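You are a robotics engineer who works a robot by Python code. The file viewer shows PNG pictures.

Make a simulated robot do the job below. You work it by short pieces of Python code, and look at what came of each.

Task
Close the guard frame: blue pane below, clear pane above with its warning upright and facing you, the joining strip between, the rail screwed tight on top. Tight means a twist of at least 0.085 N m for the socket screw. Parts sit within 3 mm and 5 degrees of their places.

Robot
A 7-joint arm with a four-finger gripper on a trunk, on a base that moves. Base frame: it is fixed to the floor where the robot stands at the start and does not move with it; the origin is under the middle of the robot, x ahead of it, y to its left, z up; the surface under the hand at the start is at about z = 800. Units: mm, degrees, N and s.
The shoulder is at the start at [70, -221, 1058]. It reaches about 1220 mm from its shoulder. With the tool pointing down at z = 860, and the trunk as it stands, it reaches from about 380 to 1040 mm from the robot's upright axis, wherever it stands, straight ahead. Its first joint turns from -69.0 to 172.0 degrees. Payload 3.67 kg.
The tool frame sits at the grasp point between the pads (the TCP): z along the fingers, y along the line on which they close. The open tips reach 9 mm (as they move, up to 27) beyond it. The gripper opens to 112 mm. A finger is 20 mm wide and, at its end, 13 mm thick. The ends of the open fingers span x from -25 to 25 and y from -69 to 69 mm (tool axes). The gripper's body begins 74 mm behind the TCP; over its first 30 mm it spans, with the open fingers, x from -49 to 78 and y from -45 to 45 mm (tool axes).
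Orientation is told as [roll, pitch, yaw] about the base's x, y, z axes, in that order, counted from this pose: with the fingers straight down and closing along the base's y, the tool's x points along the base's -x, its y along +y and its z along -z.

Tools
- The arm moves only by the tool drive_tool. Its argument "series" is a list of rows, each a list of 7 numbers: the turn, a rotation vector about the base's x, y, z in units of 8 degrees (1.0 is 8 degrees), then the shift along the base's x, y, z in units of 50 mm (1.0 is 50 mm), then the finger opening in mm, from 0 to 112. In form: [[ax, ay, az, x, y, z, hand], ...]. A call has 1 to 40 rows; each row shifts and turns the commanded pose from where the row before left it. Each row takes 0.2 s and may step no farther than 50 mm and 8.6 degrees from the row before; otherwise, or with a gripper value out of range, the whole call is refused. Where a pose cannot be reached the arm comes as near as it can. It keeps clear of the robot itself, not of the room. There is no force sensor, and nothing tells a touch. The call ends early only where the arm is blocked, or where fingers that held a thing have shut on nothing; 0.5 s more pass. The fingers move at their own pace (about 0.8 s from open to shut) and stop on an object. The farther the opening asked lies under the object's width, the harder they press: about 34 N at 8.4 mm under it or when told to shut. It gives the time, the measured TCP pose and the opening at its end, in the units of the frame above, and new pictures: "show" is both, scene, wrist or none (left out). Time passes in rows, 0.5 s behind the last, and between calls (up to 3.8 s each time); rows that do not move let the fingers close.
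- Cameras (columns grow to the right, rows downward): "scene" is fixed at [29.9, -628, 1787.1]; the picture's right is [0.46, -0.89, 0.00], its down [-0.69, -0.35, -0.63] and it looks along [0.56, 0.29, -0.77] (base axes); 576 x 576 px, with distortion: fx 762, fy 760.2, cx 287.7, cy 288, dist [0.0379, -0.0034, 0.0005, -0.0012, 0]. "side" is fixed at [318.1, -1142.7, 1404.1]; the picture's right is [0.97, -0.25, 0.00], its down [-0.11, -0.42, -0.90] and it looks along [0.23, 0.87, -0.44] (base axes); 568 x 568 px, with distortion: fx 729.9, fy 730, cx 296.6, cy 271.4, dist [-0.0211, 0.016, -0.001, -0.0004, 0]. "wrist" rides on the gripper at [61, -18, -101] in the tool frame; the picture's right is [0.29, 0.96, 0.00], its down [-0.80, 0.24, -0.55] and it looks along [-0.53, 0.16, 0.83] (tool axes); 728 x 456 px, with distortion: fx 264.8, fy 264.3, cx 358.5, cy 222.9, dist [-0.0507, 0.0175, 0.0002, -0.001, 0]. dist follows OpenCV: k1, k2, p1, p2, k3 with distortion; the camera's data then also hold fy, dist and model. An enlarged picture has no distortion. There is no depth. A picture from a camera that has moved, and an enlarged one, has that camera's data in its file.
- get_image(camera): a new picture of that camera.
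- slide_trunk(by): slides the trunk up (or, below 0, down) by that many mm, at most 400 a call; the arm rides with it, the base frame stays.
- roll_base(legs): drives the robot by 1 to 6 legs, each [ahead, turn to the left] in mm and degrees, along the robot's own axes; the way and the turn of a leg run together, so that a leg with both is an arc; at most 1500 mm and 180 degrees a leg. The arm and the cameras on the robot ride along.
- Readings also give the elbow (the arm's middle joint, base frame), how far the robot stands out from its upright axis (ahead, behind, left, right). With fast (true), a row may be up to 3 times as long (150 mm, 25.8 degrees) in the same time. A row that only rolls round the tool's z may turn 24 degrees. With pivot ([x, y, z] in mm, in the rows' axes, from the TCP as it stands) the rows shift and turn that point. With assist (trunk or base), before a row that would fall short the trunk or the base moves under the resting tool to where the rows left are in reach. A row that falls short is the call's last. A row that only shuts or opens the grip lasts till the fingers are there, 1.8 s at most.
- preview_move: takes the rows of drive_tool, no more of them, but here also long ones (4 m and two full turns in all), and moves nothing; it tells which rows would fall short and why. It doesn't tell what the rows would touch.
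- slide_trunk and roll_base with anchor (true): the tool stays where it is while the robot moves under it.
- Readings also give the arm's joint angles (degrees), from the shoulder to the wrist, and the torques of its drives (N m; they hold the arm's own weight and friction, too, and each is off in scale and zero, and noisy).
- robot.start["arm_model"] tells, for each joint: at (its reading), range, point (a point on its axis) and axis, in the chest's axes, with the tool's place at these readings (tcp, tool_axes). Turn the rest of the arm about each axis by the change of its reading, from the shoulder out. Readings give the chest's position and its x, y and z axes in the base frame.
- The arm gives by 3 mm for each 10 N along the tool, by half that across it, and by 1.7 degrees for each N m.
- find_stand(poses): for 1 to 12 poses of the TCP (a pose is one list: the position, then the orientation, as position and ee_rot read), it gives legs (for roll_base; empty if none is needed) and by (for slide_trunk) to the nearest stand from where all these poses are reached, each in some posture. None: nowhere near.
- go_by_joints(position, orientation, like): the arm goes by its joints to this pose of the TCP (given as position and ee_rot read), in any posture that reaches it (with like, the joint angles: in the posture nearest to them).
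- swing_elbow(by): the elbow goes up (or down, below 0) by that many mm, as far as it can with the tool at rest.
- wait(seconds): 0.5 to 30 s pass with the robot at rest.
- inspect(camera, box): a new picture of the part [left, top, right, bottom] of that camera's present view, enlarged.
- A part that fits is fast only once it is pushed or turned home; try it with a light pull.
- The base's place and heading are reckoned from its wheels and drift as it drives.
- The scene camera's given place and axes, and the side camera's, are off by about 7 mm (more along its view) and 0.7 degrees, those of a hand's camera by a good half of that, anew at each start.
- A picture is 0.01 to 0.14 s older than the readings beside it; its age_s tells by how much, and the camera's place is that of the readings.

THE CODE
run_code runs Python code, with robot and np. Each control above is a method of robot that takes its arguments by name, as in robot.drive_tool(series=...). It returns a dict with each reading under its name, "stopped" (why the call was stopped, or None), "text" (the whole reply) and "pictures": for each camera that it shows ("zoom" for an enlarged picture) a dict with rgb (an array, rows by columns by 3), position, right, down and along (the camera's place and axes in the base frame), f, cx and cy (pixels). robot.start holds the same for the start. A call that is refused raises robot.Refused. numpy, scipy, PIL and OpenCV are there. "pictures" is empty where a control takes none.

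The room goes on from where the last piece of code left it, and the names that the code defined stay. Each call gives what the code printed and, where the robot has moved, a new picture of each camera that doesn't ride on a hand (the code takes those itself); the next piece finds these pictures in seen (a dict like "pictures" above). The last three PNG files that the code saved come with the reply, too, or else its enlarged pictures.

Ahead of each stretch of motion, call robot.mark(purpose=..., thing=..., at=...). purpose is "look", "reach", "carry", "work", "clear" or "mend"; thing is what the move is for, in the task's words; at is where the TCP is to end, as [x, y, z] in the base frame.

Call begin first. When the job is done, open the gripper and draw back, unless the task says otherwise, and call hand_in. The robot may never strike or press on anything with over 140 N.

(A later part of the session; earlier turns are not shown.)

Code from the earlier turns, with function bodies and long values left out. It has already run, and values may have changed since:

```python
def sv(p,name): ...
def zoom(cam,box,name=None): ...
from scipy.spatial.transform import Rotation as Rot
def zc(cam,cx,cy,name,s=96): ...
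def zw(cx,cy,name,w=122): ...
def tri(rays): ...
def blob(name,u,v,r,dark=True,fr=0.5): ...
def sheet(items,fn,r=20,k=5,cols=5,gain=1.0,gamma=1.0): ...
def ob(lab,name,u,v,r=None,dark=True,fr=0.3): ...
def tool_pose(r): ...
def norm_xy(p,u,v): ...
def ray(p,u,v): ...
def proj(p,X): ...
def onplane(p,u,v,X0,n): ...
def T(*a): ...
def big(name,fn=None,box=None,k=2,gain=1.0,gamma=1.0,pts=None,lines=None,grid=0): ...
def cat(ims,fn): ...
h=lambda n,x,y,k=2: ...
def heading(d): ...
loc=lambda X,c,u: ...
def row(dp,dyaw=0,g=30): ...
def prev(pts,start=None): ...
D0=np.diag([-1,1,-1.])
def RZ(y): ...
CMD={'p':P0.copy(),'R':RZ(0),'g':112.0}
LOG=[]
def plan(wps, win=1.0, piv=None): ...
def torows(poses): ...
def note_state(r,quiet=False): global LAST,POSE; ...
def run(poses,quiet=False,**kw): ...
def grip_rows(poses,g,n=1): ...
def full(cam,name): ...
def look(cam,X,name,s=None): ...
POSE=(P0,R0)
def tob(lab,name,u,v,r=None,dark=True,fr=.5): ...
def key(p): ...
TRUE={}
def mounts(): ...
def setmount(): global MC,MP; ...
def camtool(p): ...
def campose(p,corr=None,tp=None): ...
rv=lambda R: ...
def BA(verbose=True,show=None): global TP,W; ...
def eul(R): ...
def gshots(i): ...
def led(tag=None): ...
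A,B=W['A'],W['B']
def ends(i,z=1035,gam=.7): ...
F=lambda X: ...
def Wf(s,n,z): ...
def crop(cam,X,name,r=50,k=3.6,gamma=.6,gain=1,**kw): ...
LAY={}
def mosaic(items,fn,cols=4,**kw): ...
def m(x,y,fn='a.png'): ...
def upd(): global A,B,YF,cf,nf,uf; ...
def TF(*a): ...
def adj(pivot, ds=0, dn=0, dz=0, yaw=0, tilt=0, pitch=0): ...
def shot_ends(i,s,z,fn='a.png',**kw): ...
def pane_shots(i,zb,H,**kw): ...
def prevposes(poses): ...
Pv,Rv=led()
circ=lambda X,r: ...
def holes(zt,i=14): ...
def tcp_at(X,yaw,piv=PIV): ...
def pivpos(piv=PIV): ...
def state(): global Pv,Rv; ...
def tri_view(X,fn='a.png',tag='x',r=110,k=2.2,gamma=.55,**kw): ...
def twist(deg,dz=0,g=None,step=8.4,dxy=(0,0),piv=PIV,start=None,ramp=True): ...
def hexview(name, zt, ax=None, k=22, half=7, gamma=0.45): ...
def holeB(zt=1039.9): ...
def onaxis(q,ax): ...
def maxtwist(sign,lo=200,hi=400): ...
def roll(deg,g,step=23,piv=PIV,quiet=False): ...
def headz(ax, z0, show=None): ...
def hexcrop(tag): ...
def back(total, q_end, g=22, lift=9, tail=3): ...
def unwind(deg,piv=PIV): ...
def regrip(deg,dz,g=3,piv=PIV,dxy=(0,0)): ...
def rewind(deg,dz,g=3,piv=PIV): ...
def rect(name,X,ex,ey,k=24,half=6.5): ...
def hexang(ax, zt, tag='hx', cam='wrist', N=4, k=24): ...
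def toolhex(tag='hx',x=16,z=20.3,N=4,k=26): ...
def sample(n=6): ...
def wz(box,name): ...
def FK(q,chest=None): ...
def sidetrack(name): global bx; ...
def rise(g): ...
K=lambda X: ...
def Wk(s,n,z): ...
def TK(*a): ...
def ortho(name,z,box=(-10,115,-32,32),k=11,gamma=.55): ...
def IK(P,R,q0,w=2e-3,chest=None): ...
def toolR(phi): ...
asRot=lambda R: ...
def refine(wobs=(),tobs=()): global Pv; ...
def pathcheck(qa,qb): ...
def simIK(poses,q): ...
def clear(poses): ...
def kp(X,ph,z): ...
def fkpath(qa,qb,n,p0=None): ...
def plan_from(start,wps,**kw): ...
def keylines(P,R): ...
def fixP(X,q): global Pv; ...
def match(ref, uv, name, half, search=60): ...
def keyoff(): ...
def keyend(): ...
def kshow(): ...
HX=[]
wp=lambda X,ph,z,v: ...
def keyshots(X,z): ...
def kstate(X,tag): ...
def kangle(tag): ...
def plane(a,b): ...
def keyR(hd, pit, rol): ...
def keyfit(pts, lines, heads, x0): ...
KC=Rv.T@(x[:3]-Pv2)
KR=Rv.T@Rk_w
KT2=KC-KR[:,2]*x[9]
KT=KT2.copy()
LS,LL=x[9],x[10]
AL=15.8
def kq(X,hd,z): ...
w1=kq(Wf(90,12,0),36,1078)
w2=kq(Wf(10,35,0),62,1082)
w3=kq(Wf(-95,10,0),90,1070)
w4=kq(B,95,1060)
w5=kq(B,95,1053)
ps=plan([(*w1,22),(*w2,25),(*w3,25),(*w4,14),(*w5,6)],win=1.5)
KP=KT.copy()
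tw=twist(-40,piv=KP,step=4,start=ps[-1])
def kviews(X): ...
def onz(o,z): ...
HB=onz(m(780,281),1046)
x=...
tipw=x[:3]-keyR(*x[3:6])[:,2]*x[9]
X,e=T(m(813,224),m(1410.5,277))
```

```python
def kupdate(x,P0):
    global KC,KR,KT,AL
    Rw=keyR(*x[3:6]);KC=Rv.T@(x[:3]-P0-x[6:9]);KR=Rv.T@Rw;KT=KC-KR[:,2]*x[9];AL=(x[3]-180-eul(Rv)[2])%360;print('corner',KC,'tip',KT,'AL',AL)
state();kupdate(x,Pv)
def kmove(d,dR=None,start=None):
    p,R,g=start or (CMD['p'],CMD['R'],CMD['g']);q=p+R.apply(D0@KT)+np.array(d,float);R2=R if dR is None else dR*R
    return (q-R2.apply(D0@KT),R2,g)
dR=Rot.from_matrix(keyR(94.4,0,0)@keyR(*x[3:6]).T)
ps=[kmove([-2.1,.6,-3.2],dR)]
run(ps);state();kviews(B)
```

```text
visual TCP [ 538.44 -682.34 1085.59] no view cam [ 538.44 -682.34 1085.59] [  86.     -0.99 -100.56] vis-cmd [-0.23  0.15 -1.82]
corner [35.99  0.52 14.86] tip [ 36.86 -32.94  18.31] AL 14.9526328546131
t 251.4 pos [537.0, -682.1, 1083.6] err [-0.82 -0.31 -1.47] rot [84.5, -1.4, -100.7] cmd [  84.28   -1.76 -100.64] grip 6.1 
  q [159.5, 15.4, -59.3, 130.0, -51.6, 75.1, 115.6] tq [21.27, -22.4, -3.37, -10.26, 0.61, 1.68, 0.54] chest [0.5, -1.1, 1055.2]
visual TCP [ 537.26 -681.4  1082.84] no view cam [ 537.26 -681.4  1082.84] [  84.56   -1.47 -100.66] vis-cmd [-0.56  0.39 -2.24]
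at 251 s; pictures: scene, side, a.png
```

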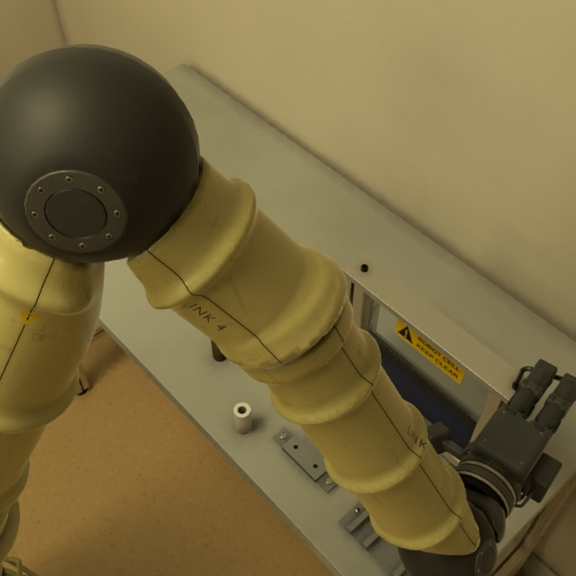

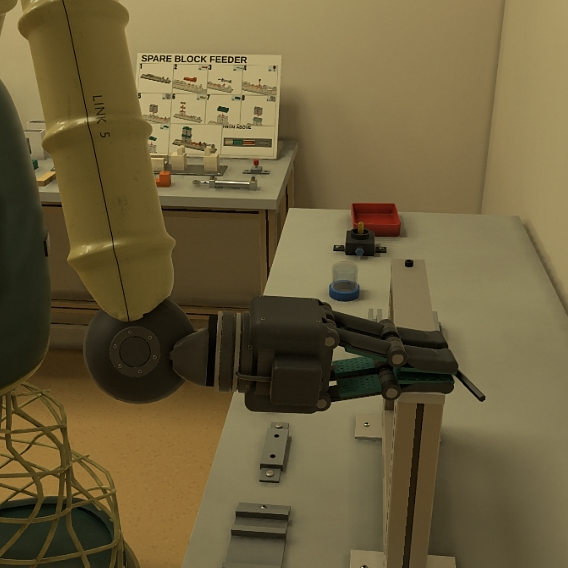

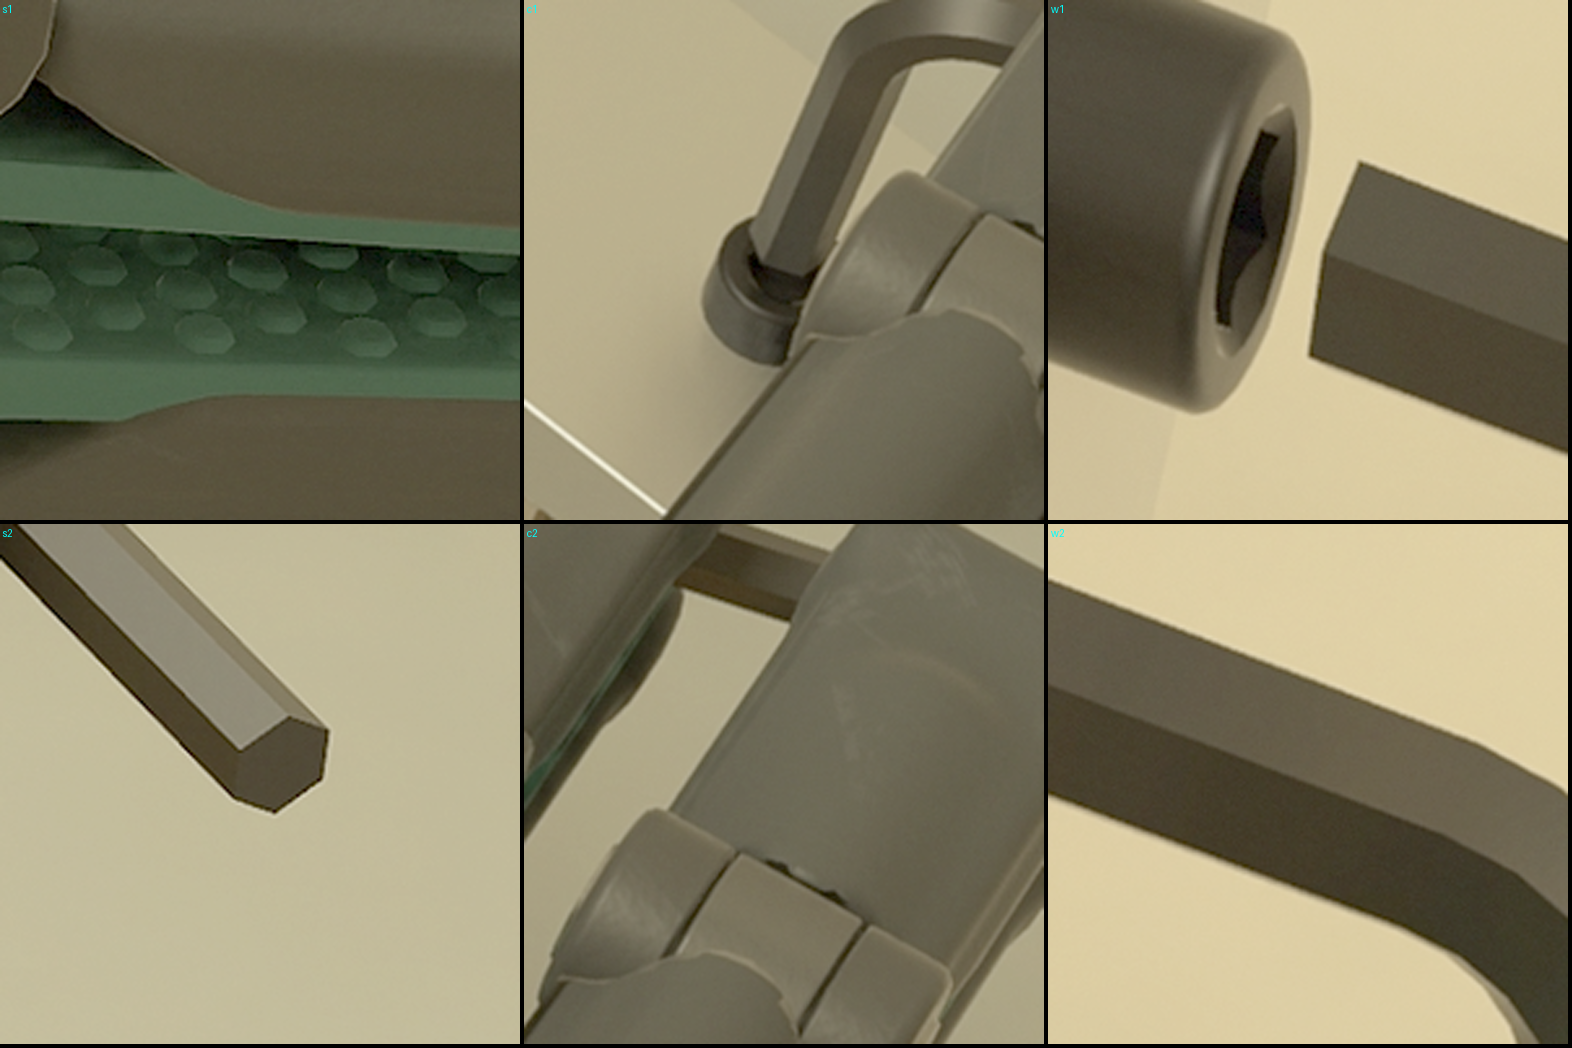

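```python
fixP(HB,m(1255,231));X,e=T(m(788.5,243),m(1334.5,258.5));print(X-HB,e)
x=keyfit([(m(788.5,243),'tip'),(m(1334.5,258.5),'tip'),(m(282,764),'end')],[(m(866,62),'s'),(m(61,558),'l'),(m(1405,819),'s')],[(m(1255,231),HB)],np.r_[Pv+Rv@KC,95,0,0])
```

```text
[0.37 0.24 2.24] [0.32, 0.32]
fit [ 557.27 -648.68 1080.77   95.51    0.85   -3.18    0.06    0.18    0.04   32.62   93.03] res [ 0.13 -0.12  0.1  -0.04  0.05 -0.24  0.03 -0.07 -0.06 -0.03 -0.13 -0.05  0.03 -0.05  0.18  0.01  0.03  0.01 -0.16  0.07]
at 251 s; pictures: none, as the robot has not moved
```

```python
HB2=onz(m(786,267),1046);print(HB2-HB)
fixP(HB2,m(1255,231));X,e=T(m(788.5,243),m(1334.5,258.5));print(X-HB2,e)
x=keyfit([(m(788.5,243),'tip'),(m(1334.5,258.5),'tip'),(m(282,764),'end')],[(m(866,62),'s'),(m(61,558),'l'),(m(1405,819),'s')],[(m(1255,231),HB2)],np.r_[Pv+Rv@KC,95,0,0])
crop('scene',HB2+[0,0,14],'c3',r=85,k=6,gamma=.55,lines=[circ(HB2,5),[HB2,HB2+[0,0,30]]]).save('b.png');LAY['b.png']=(3000,1,['c3'])
```

```text
[0.08 0.02 0.  ]
[0.3  0.24 2.25] [0.29, 0.29]
fit [ 557.33 -648.67 1080.78   95.48    0.83   -3.08    0.05    0.16    0.03   32.62   93.01] res [ 0.12 -0.11  0.09 -0.04  0.04 -0.22  0.04 -0.07 -0.06 -0.02 -0.13 -0.06  0.03 -0.04  0.16  0.01  0.02  0.   -0.16  0.06]
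at 251 s; pictures: b.png
```

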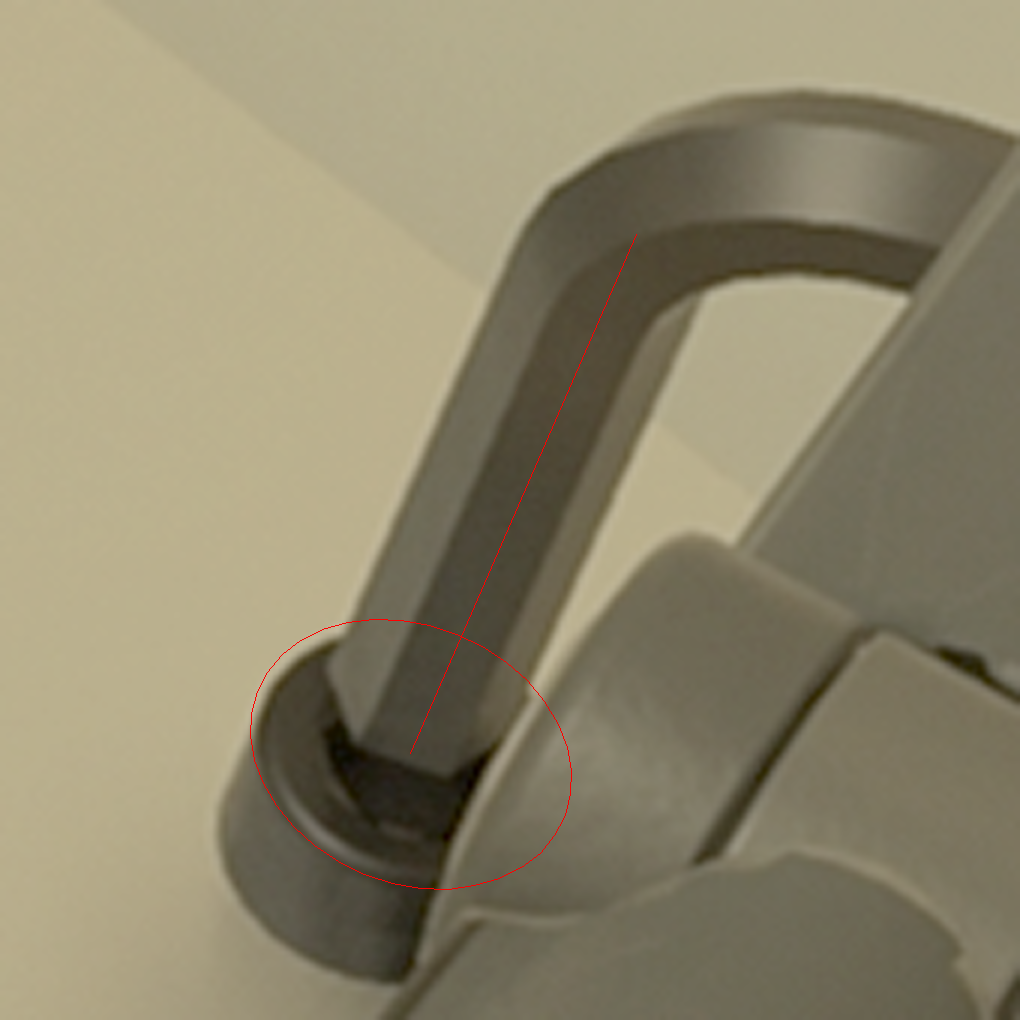

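```python
x=keyfit([(m(417,701,'b.png'),'tip'),(m(1334.5,258.5),'tip'),(m(282,764),'end')],[(m(609,275,'b.png'),'s'),(m(943,206,'b.png'),'l'),(m(760,574),'l'),(m(61,558),'l'),(m(1405,819),'s')],[(m(1255,228),HB2)],np.r_[Pv+Rv@KC,95,0,0])
ps=[kmove([-.3,-.25,-1.5]),kmove([-.3,-.25,-3.8])]
robot.mark(purpose='work',thing='second socket screw',at=[round(float(v)) for v in ps[-1][0]])
run(ps);state();kviews(B)
```

```text
fit [ 558.67 -649.04 1082.12   94.54   -0.04   -0.51    0.03    0.16    0.1    33.78   92.62] res [ 0.14 -0.1   0.1  -0.01  0.08 -0.16  0.16 -0.22 -0.15 -0.03  0.18 -0.12 -0.35  0.06  0.02 -0.08  0.22  0.    0.02  0.01  0.07 -0.02]
t 252.3 pos [536.6, -682.8, 1080.5] err [-0.92 -0.76 -0.77] rot [84.5, -1.4, -100.7] cmd [  84.28   -1.76 -100.64] grip 6.1 
  q [156.0, 13.9, -60.4, 130.1, -50.6, 78.5, 117.6] tq [23.2, -20.34, -4.01, -8.53, 0.16, 1.61, 0.48] chest [0.2, -0.6, 1057.8]
visual TCP [ 536.88 -680.5  1081.39] no view cam [ 536.88 -680.5  1081.39] [  84.57   -1.41 -100.71] vis-cmd [-0.65  1.54  0.11]
at 252 s; pictures: scene, side, a.png
```

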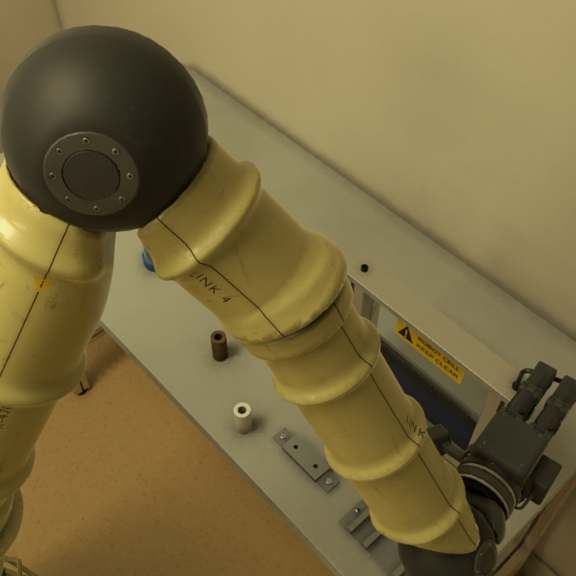

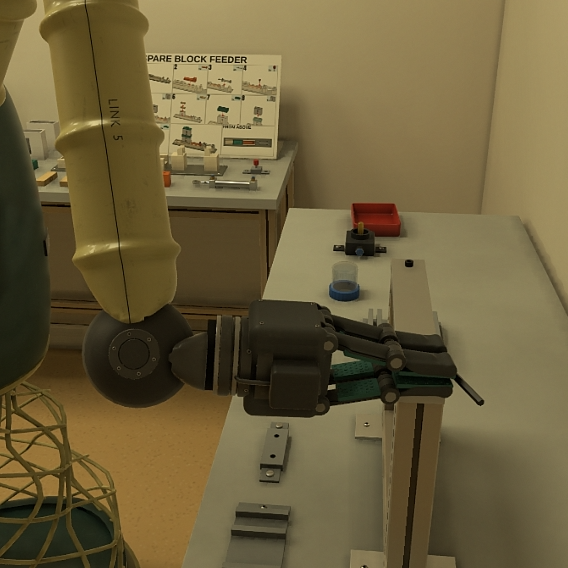

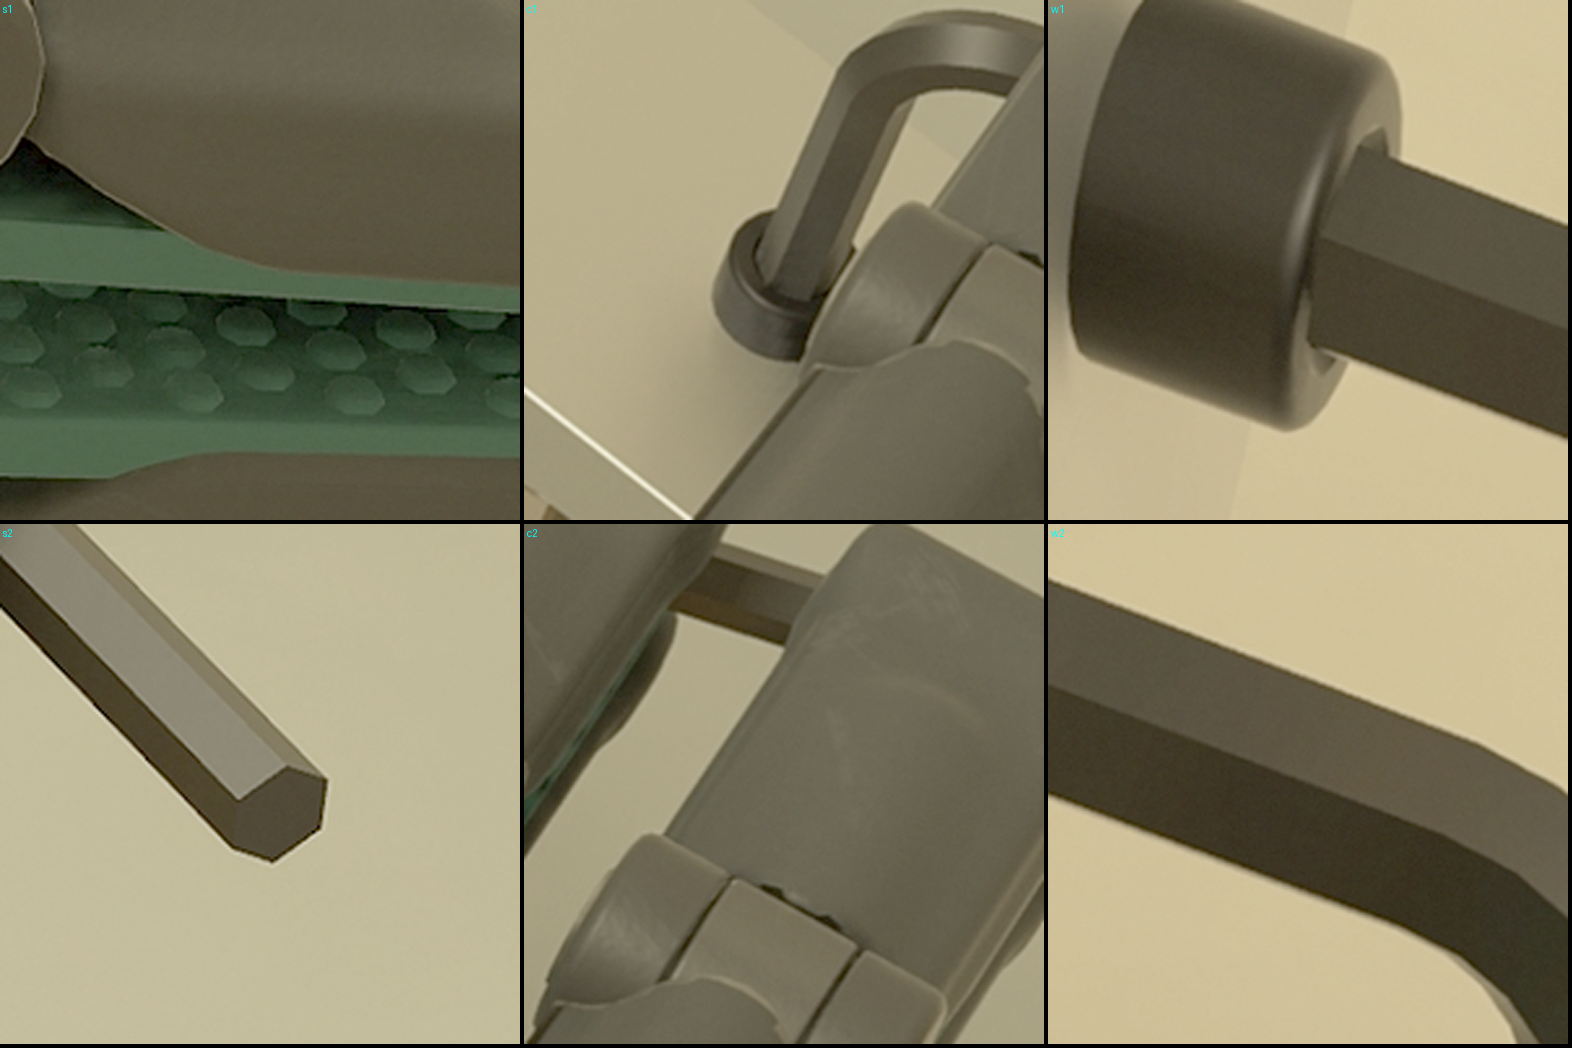

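```python
ps=[kmove([0,0,-2.5])]
run(ps);state()
KS=[];KH=[]
def kview2(X,tag):
    wz([290,70,450,170],'kh_'+tag);KH.append(big('kh_'+tag,box=(0,0,500,450),k=.8,gamma=.6))
    cor=Pv+Rv@KC;end=cor-LL*Rv@KR[:,0];H=np.r_[X[:2],1046]
    mosaic([('side',end*.9+cor*.1,'s2'),('scene',H+[0,-5,16],'c1'),('wrist',H,'w1')],'a.png',cols=3,r=110,k=2.4,gamma=.55)
    cat(KH[-4:],'b.png')
kview2(B,'b0')
```

```text
t 252.9 pos [537.9, -681.2, 1078.0] err [ 0.38  0.84 -0.77] rot [84.6, -1.4, -100.8] cmd [  84.28   -1.76 -100.64] grip 6.1 
  q [154.1, 13.2, -60.9, 130.2, -49.7, 80.3, 118.7] tq [23.93, -19.85, -7.05, -8.09, 0.37, 1.65, 0.51] chest [0.4, -0.8, 1057.6]
visual TCP [ 538.74 -683.22 1078.12] no view cam [ 538.74 -683.22 1078.12] [  84.67   -1.55 -100.88] vis-cmd [ 1.22 -1.18 -0.65]
at 253 s; pictures: scene, side, a.png, b.png
```

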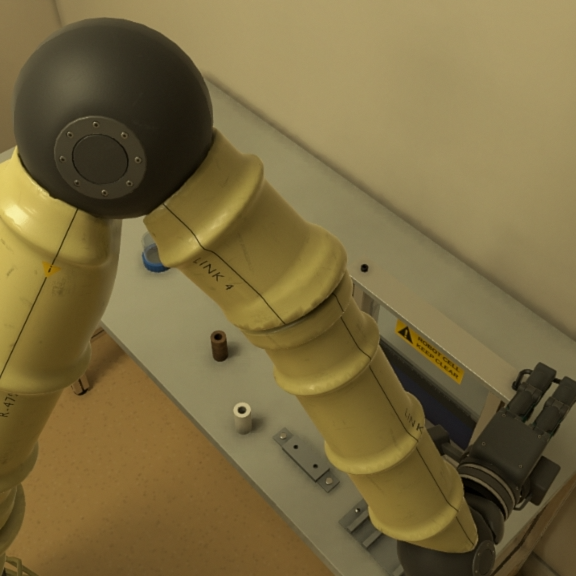

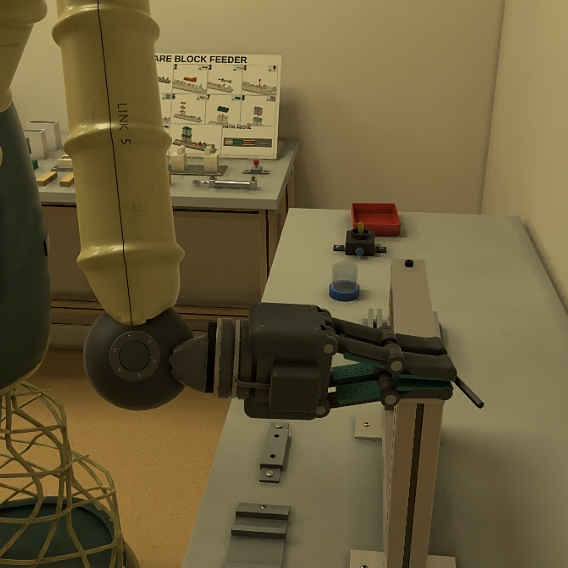

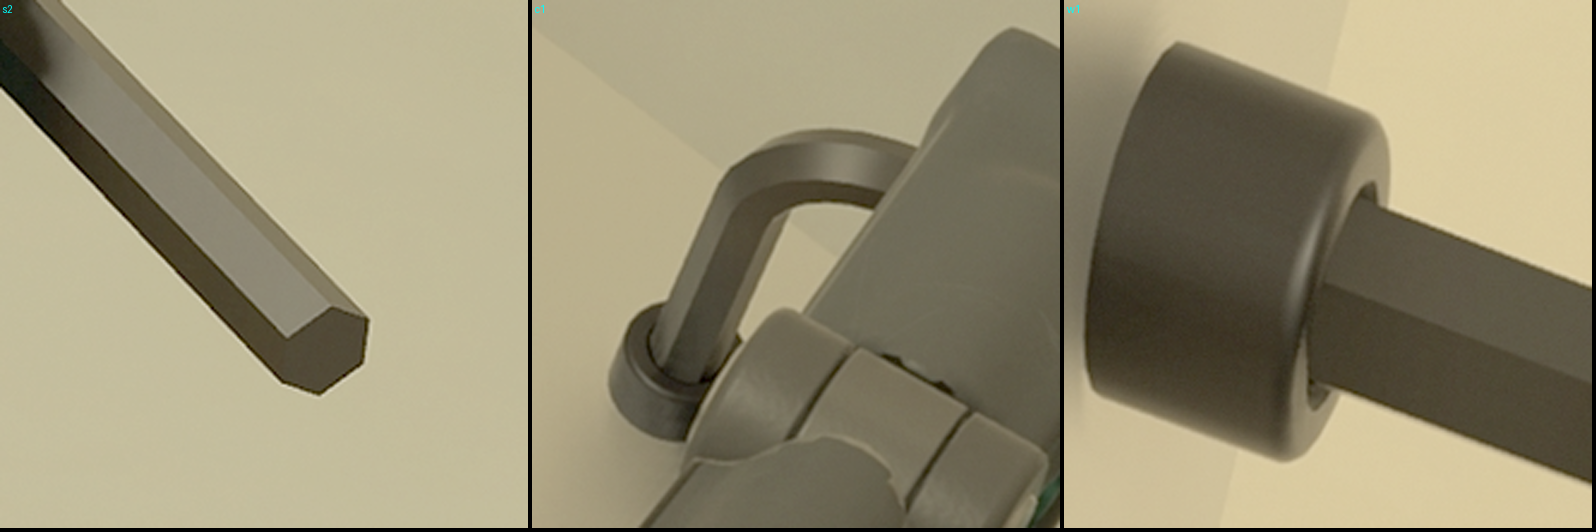

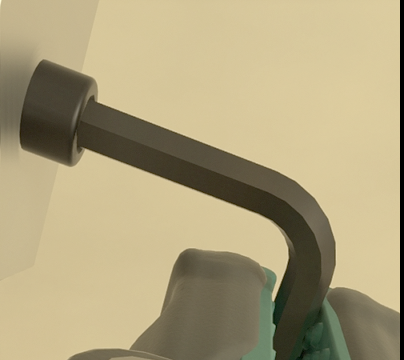

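```python
def kdepth(o):
    p,d=ray(*o);P,R=TRUE[tuple(POSE[0])];t=P+R@KT;a=R@KR[:,2];s=np.linalg.lstsq(np.c_[a,-d],p-t,rcond=None)[0];print('depth',s[0]);return s[0]
def kend(o,X,z=None):
    p,d=ray(*o);Y=p+d*(z-p[2])/d[2];v=X[:2]-Y[:2];print('key heading',np.degrees(np.arctan2(v[1],v[0])),'len',np.linalg.norm(v),'AL',np.degrees(np.arctan2(v[1],v[0]))-180-eul(Rv)[2])
dep=kdepth(m(1341,294));kend(m(326,351),HB,1046+33.6-dep)
assert dep>2.2
KP=KT.copy();ps=twist(-12,piv=KP,step=4)
run(ps);state();kview2(B,'b1')
```

```text
depth 3.4765182729746384
key heading 94.3779979248546 len 92.36359964854249 AL 15.216047991995453
t 253.9 pos [532.0, -676.7, 1077.5] err [ 0.75  0.2  -1.27] rot [84.3, -1.8, -112.3] cmd [  84.28   -1.76 -112.64] grip 6.5 
  q [153.5, 8.9, -58.2, 134.8, -35.7, 75.3, 116.4] tq [22.63, -15.64, -5.85, -6.66, 0.37, 1.16, 0.39] chest [0.2, -0.8, 1057.8]
visual TCP [ 531.37 -677.75 1077.16] no view cam [ 531.37 -677.75 1077.16] [  84.49   -1.7  -112.16] vis-cmd [ 0.12 -0.85 -1.61]
at 254 s; pictures: scene, side, a.png, b.png
```

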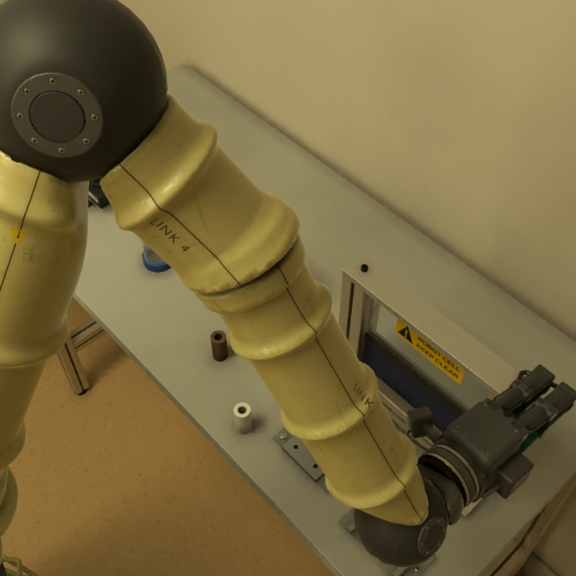

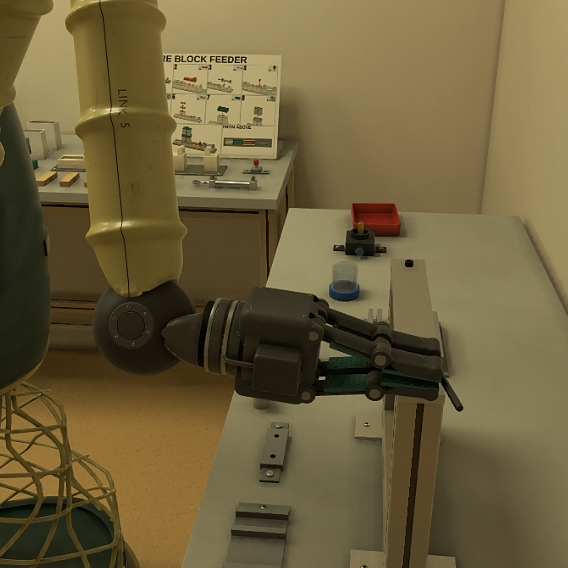

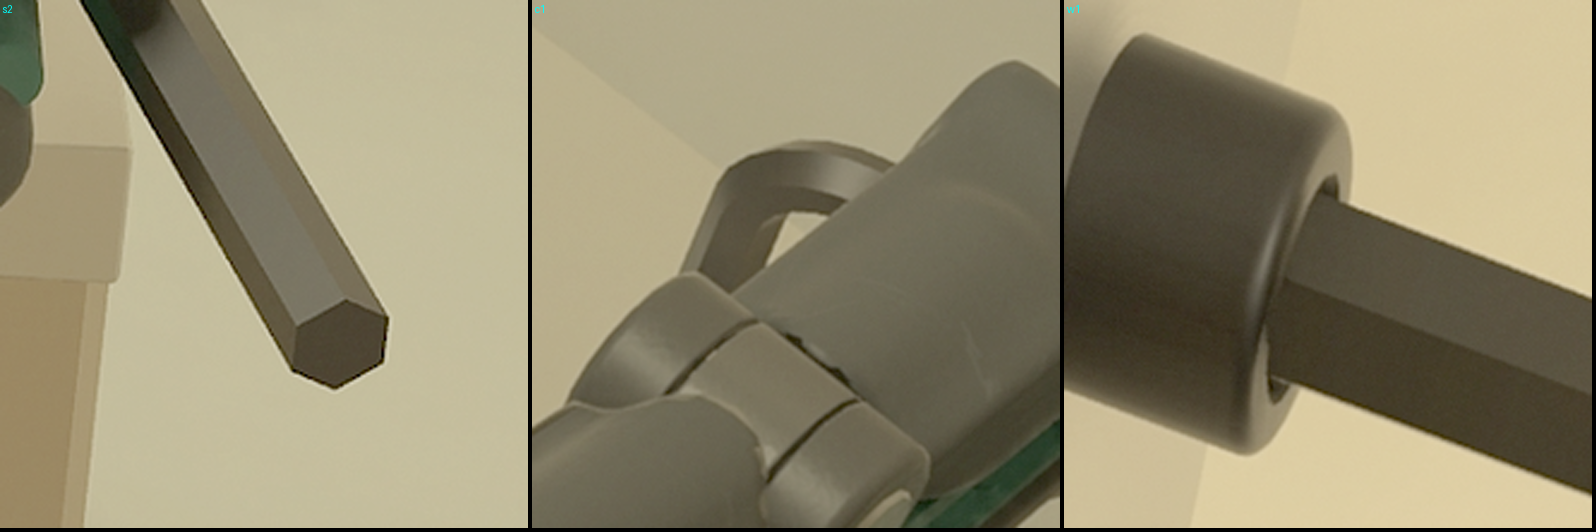

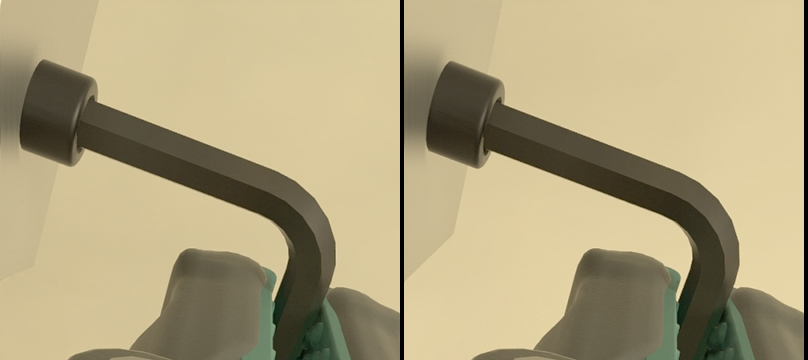

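```python
dep=kdepth(m(1302,287));kend(m(340,344),HB,1046+33.6-dep)
```

```text
depth 3.8474157383299272
key heading 83.74003784454985 len 91.72576799729347 AL 15.971968043145452
at 254 s; pictures: none, as the robot has not moved
```

```python
ps=twist(-6,piv=KP,step=3)
run(ps);state();kview2(B,'b2')
```

```text
t 254.6 pos [530.4, -674.6, 1078.2] err [ 1.85 -0.73 -0.57] rot [84.3, -1.7, -118.3] cmd [  84.28   -1.76 -118.64] grip 6.5 
  q [152.5, 6.1, -56.5, 136.6, -27.6, 72.6, 116.0] tq [24.91, -14.38, -5.51, -6.18, 0.09, 1.24, 0.65] chest [0.4, -0.5, 1058.0]
visual TCP [ 529.67 -674.91 1078.48] no view cam [ 529.67 -674.91 1078.48] [  84.27   -1.81 -118.34] vis-cmd [ 1.12 -1.03 -0.29]
at 255 s; pictures: scene, side, a.png, b.png
```

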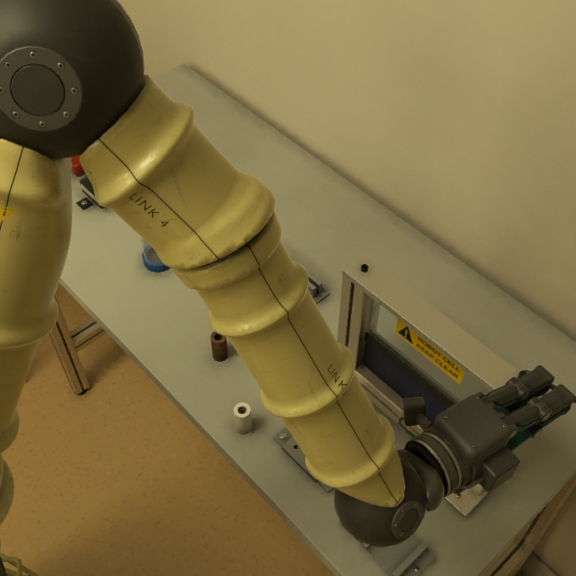

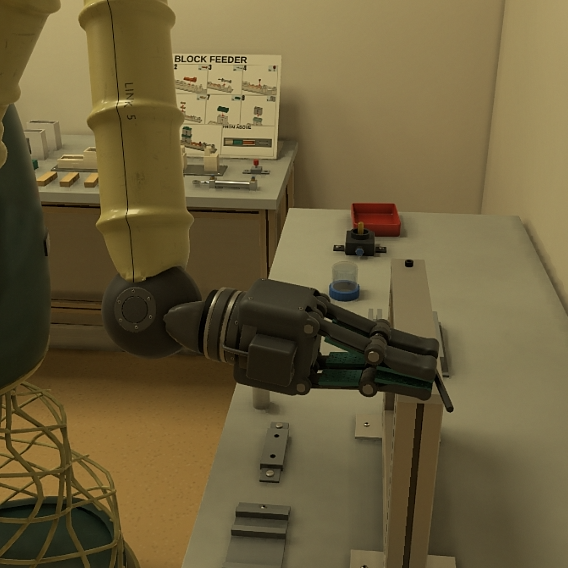

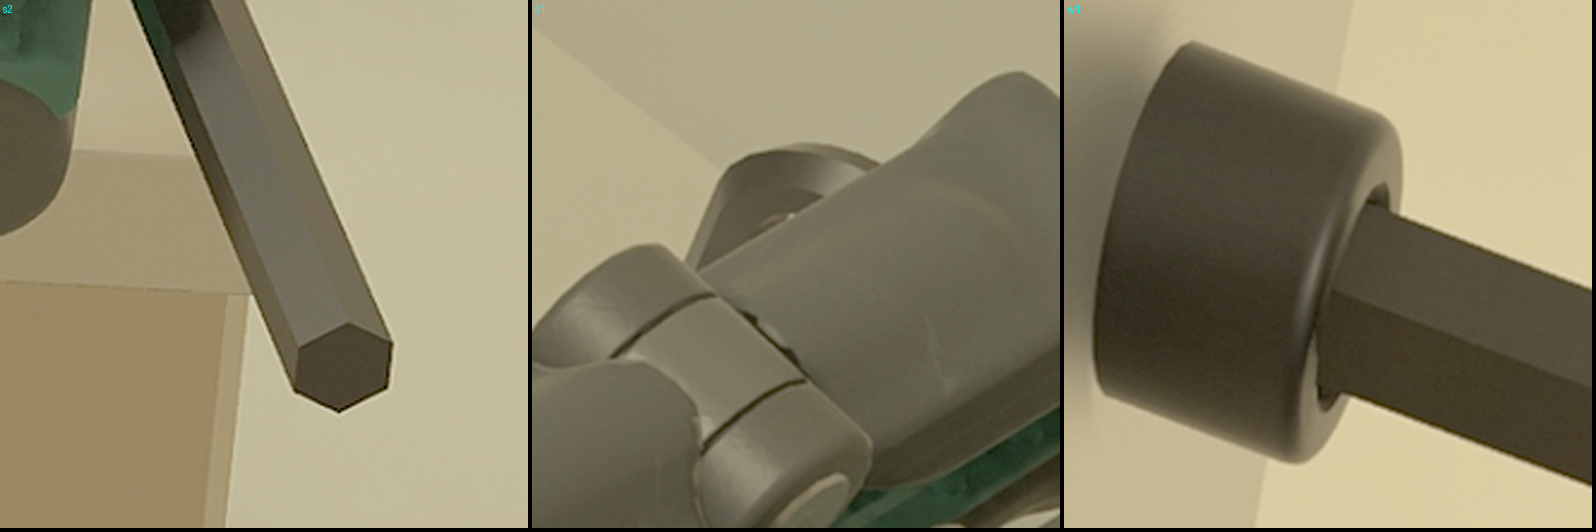

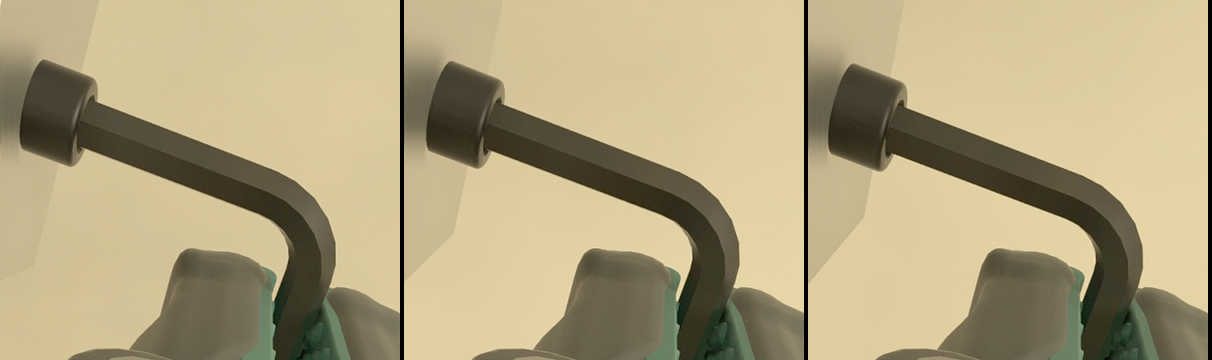

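```python
dep=kdepth(m(1351,297));kend(m(343.5,367),HB,1046+33.6-dep)
ps=twist(-12,piv=KP,step=3)
for p,R,g in ps:
    Rm=R.as_matrix()@D0;print(F(p+Rm@[61,-18,-101]),F(p+Rm@[78,-45,-74]),F(p+Rm@[40,-45,-74]))
```

```text
depth 3.730326004698041
key heading 79.06431141489816 len 92.02487061985356 AL 17.383567621396594
[ -72.53 -109.87 1069.05] [ -61.53  -83.   1038.99] [ -98.77  -90.49 1040.16]
[ -66.84 -107.23 1069.05] [ -57.26  -79.82 1038.99] [ -94.05  -89.25 1040.16]
[ -61.29 -104.29 1069.05] [ -53.16  -76.42 1038.99] [ -89.41  -87.76 1040.16]
[ -55.91 -101.07 1069.05] [ -49.25  -72.81 1038.99] [ -84.85  -86.03 1040.16]
at 255 s; pictures: none, as the robot has not moved
```

```python
ps=twist(-6,piv=KP,step=3)
run(ps);state();kview2(B,'b3')
```

```text
t 255.5 pos [528.7, -671.4, 1077.8] err [ 2.52 -0.82 -0.97] rot [84.4, -1.7, -124.4] cmd [  84.28   -1.76 -124.64] grip 6.5 
  q [151.6, 3.5, -54.5, 138.0, -19.1, 69.9, 115.3] tq [25.45, -11.39, -6.4, -4.4, -0.14, 0.93, 0.78] chest [0.3, -0.7, 1057.9]
visual TCP [ 529.61 -671.87 1077.58] no view cam [ 529.61 -671.87 1077.58] [  84.5   -1.7 -124.3] vis-cmd [ 3.43 -1.3  -1.2 ]
at 255 s; pictures: scene, side, a.png, b.png
```

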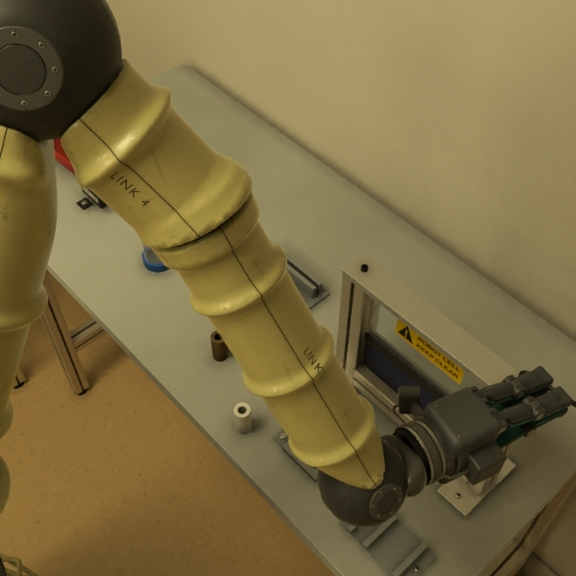

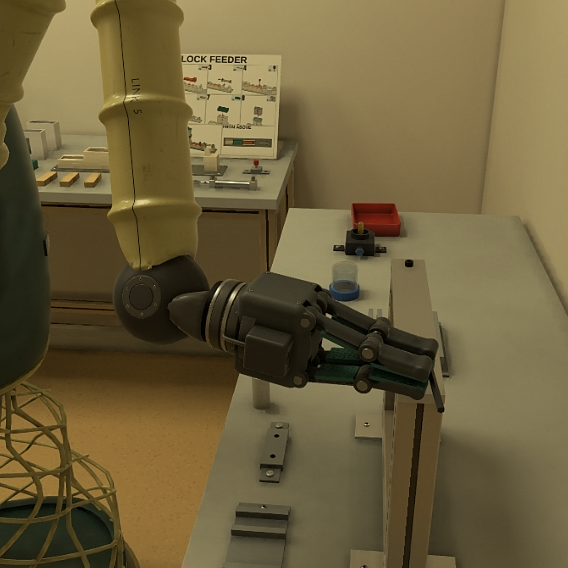

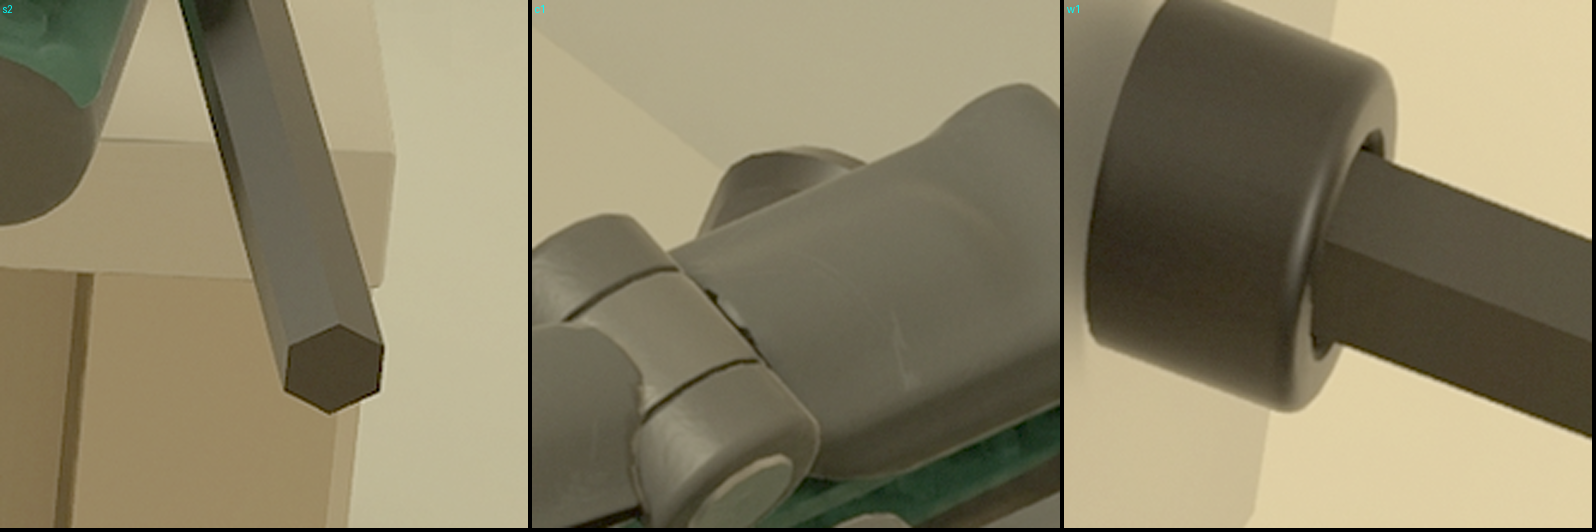

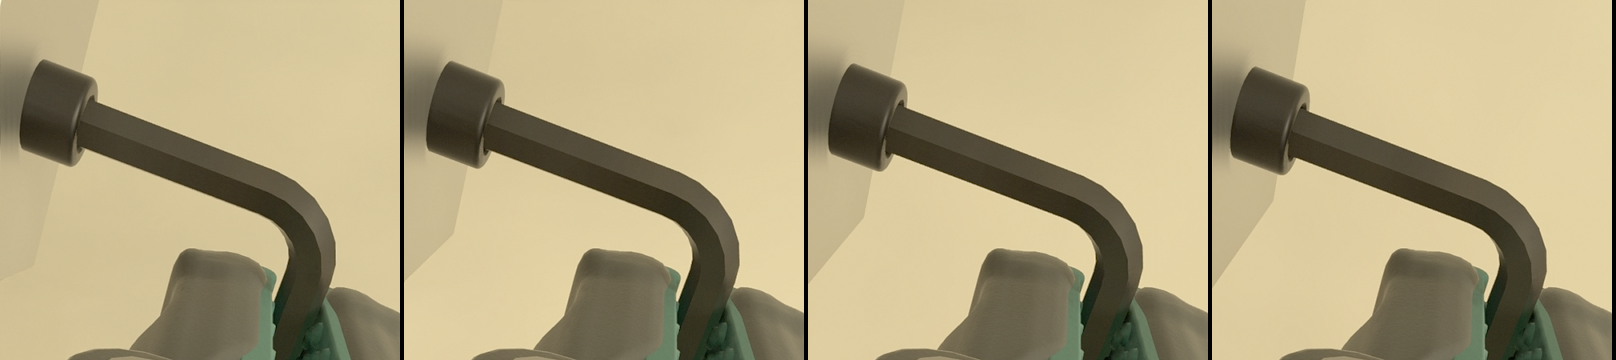

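```python
dep=kdepth(m(1345,245));kend(m(334,368.5),HB,1046+33.6-dep)
for c,r in LOG[-9:]:
    P,Rt,J,pts=FK(np.array(r['joint angles']),np.array(r['chest position']))
    print(r['time'],'err',np.round(np.array(r['position'])-c['p'],1),'fk',np.round(P-c['p'],1),r['robot x, y, heading'],r['joint torques'])
cor=Pv+Rv@KC
crop('side',cor-35*Rv@KR[:,0],'s3',r=200,k=2.5,gamma=.5).save('b.png')
```

```text
depth 3.6597432532518726
key heading 74.60857954205811 len 92.63116152656596 AL 18.957608905166268
246.3 err [-0.4  0.7 -2.5] fk [-0.2  1.2 -1.6] [-3.5, -1.3, 0.0] [33.25, 3.57, -4.11, -9.79, -0.91, 1.93, 0.6]
247.3 err [ 0.8 -0.1 -0.2] fk [ 0.5  0.3 -1.1] [-3.5, -1.3, 0.0] [31.83, 3.6, -4.25, -8.15, -0.76, 1.88, 0.45]
250.7 err [ 0.3  0.7 -0.4] fk [-0.1 -0.5 -0.9] [-3.5, -1.3, 0.0] [20.97, -23.38, -3.12, -10.13, 0.5, 1.79, 0.49]
251.4 err [-0.8 -0.3 -1.5] fk [ 0.2 -0.6 -2.2] [-3.5, -1.3, 0.0] [21.27, -22.4, -3.37, -10.26, 0.61, 1.68, 0.54]
252.3 err [-0.9 -0.8 -0.8] fk [-0.2  0.7  0.4] [-3.5, -1.3, 0.0] [23.2, -20.34, -4.01, -8.53, 0.16, 1.61, 0.48]
252.9 err [ 0.4  0.8 -0.8] fk [-0.   0.5  0. ] [-3.5, -1.3, 0.0] [23.93, -19.85, -7.05, -8.09, 0.37, 1.65, 0.51]
253.9 err [ 0.8  0.2 -1.3] fk [ 0.4  0.1 -0.6] [-3.5, -1.3, 0.0] [22.63, -15.64, -5.85, -6.66, 0.37, 1.16, 0.39]
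254.6 err [ 1.9 -0.7 -0.6] fk [ 1.7  0.  -0.3] [-3.5, -1.3, 0.0] [24.91, -14.38, -5.51, -6.18, 0.09, 1.24, 0.65]
255.5 err [ 2.5 -0.8 -1. ] fk [ 2.  -0.8 -0.2] [-3.5, -1.3, 0.0] [25.45, -11.39, -6.4, -4.4, -0.14, 0.93, 0.78]
at 255 s; pictures: b.png
```

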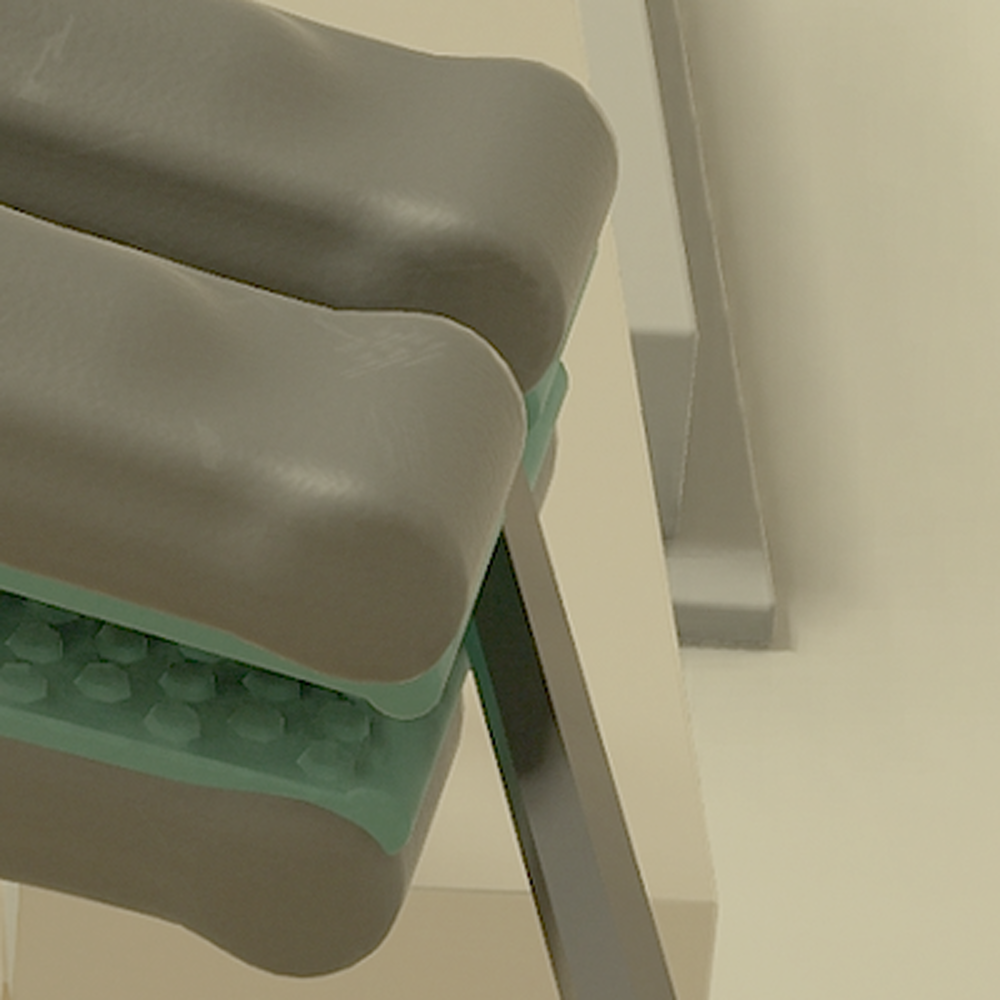

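```python
KP=KT-[.3,0,2.2]
ps=twist(5,dxy=(2.0,-1.1),piv=KP,step=2.5)
p,R,g=ps[-1];ps+=[(p+[0,0,2],R,g),(p+[0,0,4.5],R,g)]
robot.mark(purpose='clear',thing='second socket screw',at=[round(float(v)) for v in ps[-1][0]])
run(ps);state();kview2(B,'b4')
```

```text
t 256.6 pos [529.8, -673.3, 1081.5] err [-0.41  0.97 -1.77] rot [84.4, -1.6, -119.6] cmd [  84.28   -1.76 -119.64] grip 6.1 
  q [152.8, 5.3, -56.1, 136.8, -26.1, 71.6, 116.0] tq [25.42, -14.95, -6.91, -9.25, 0.67, 1.8, 0.61] chest [0.4, -0.6, 1057.3]
visual TCP [ 531.99 -673.52 1083.47] no view cam [ 531.99 -673.52 1083.47] [  84.47   -1.65 -119.6 ] vis-cmd [1.77 0.74 0.2 ]
at 257 s; pictures: scene, side, a.png, b.png
```

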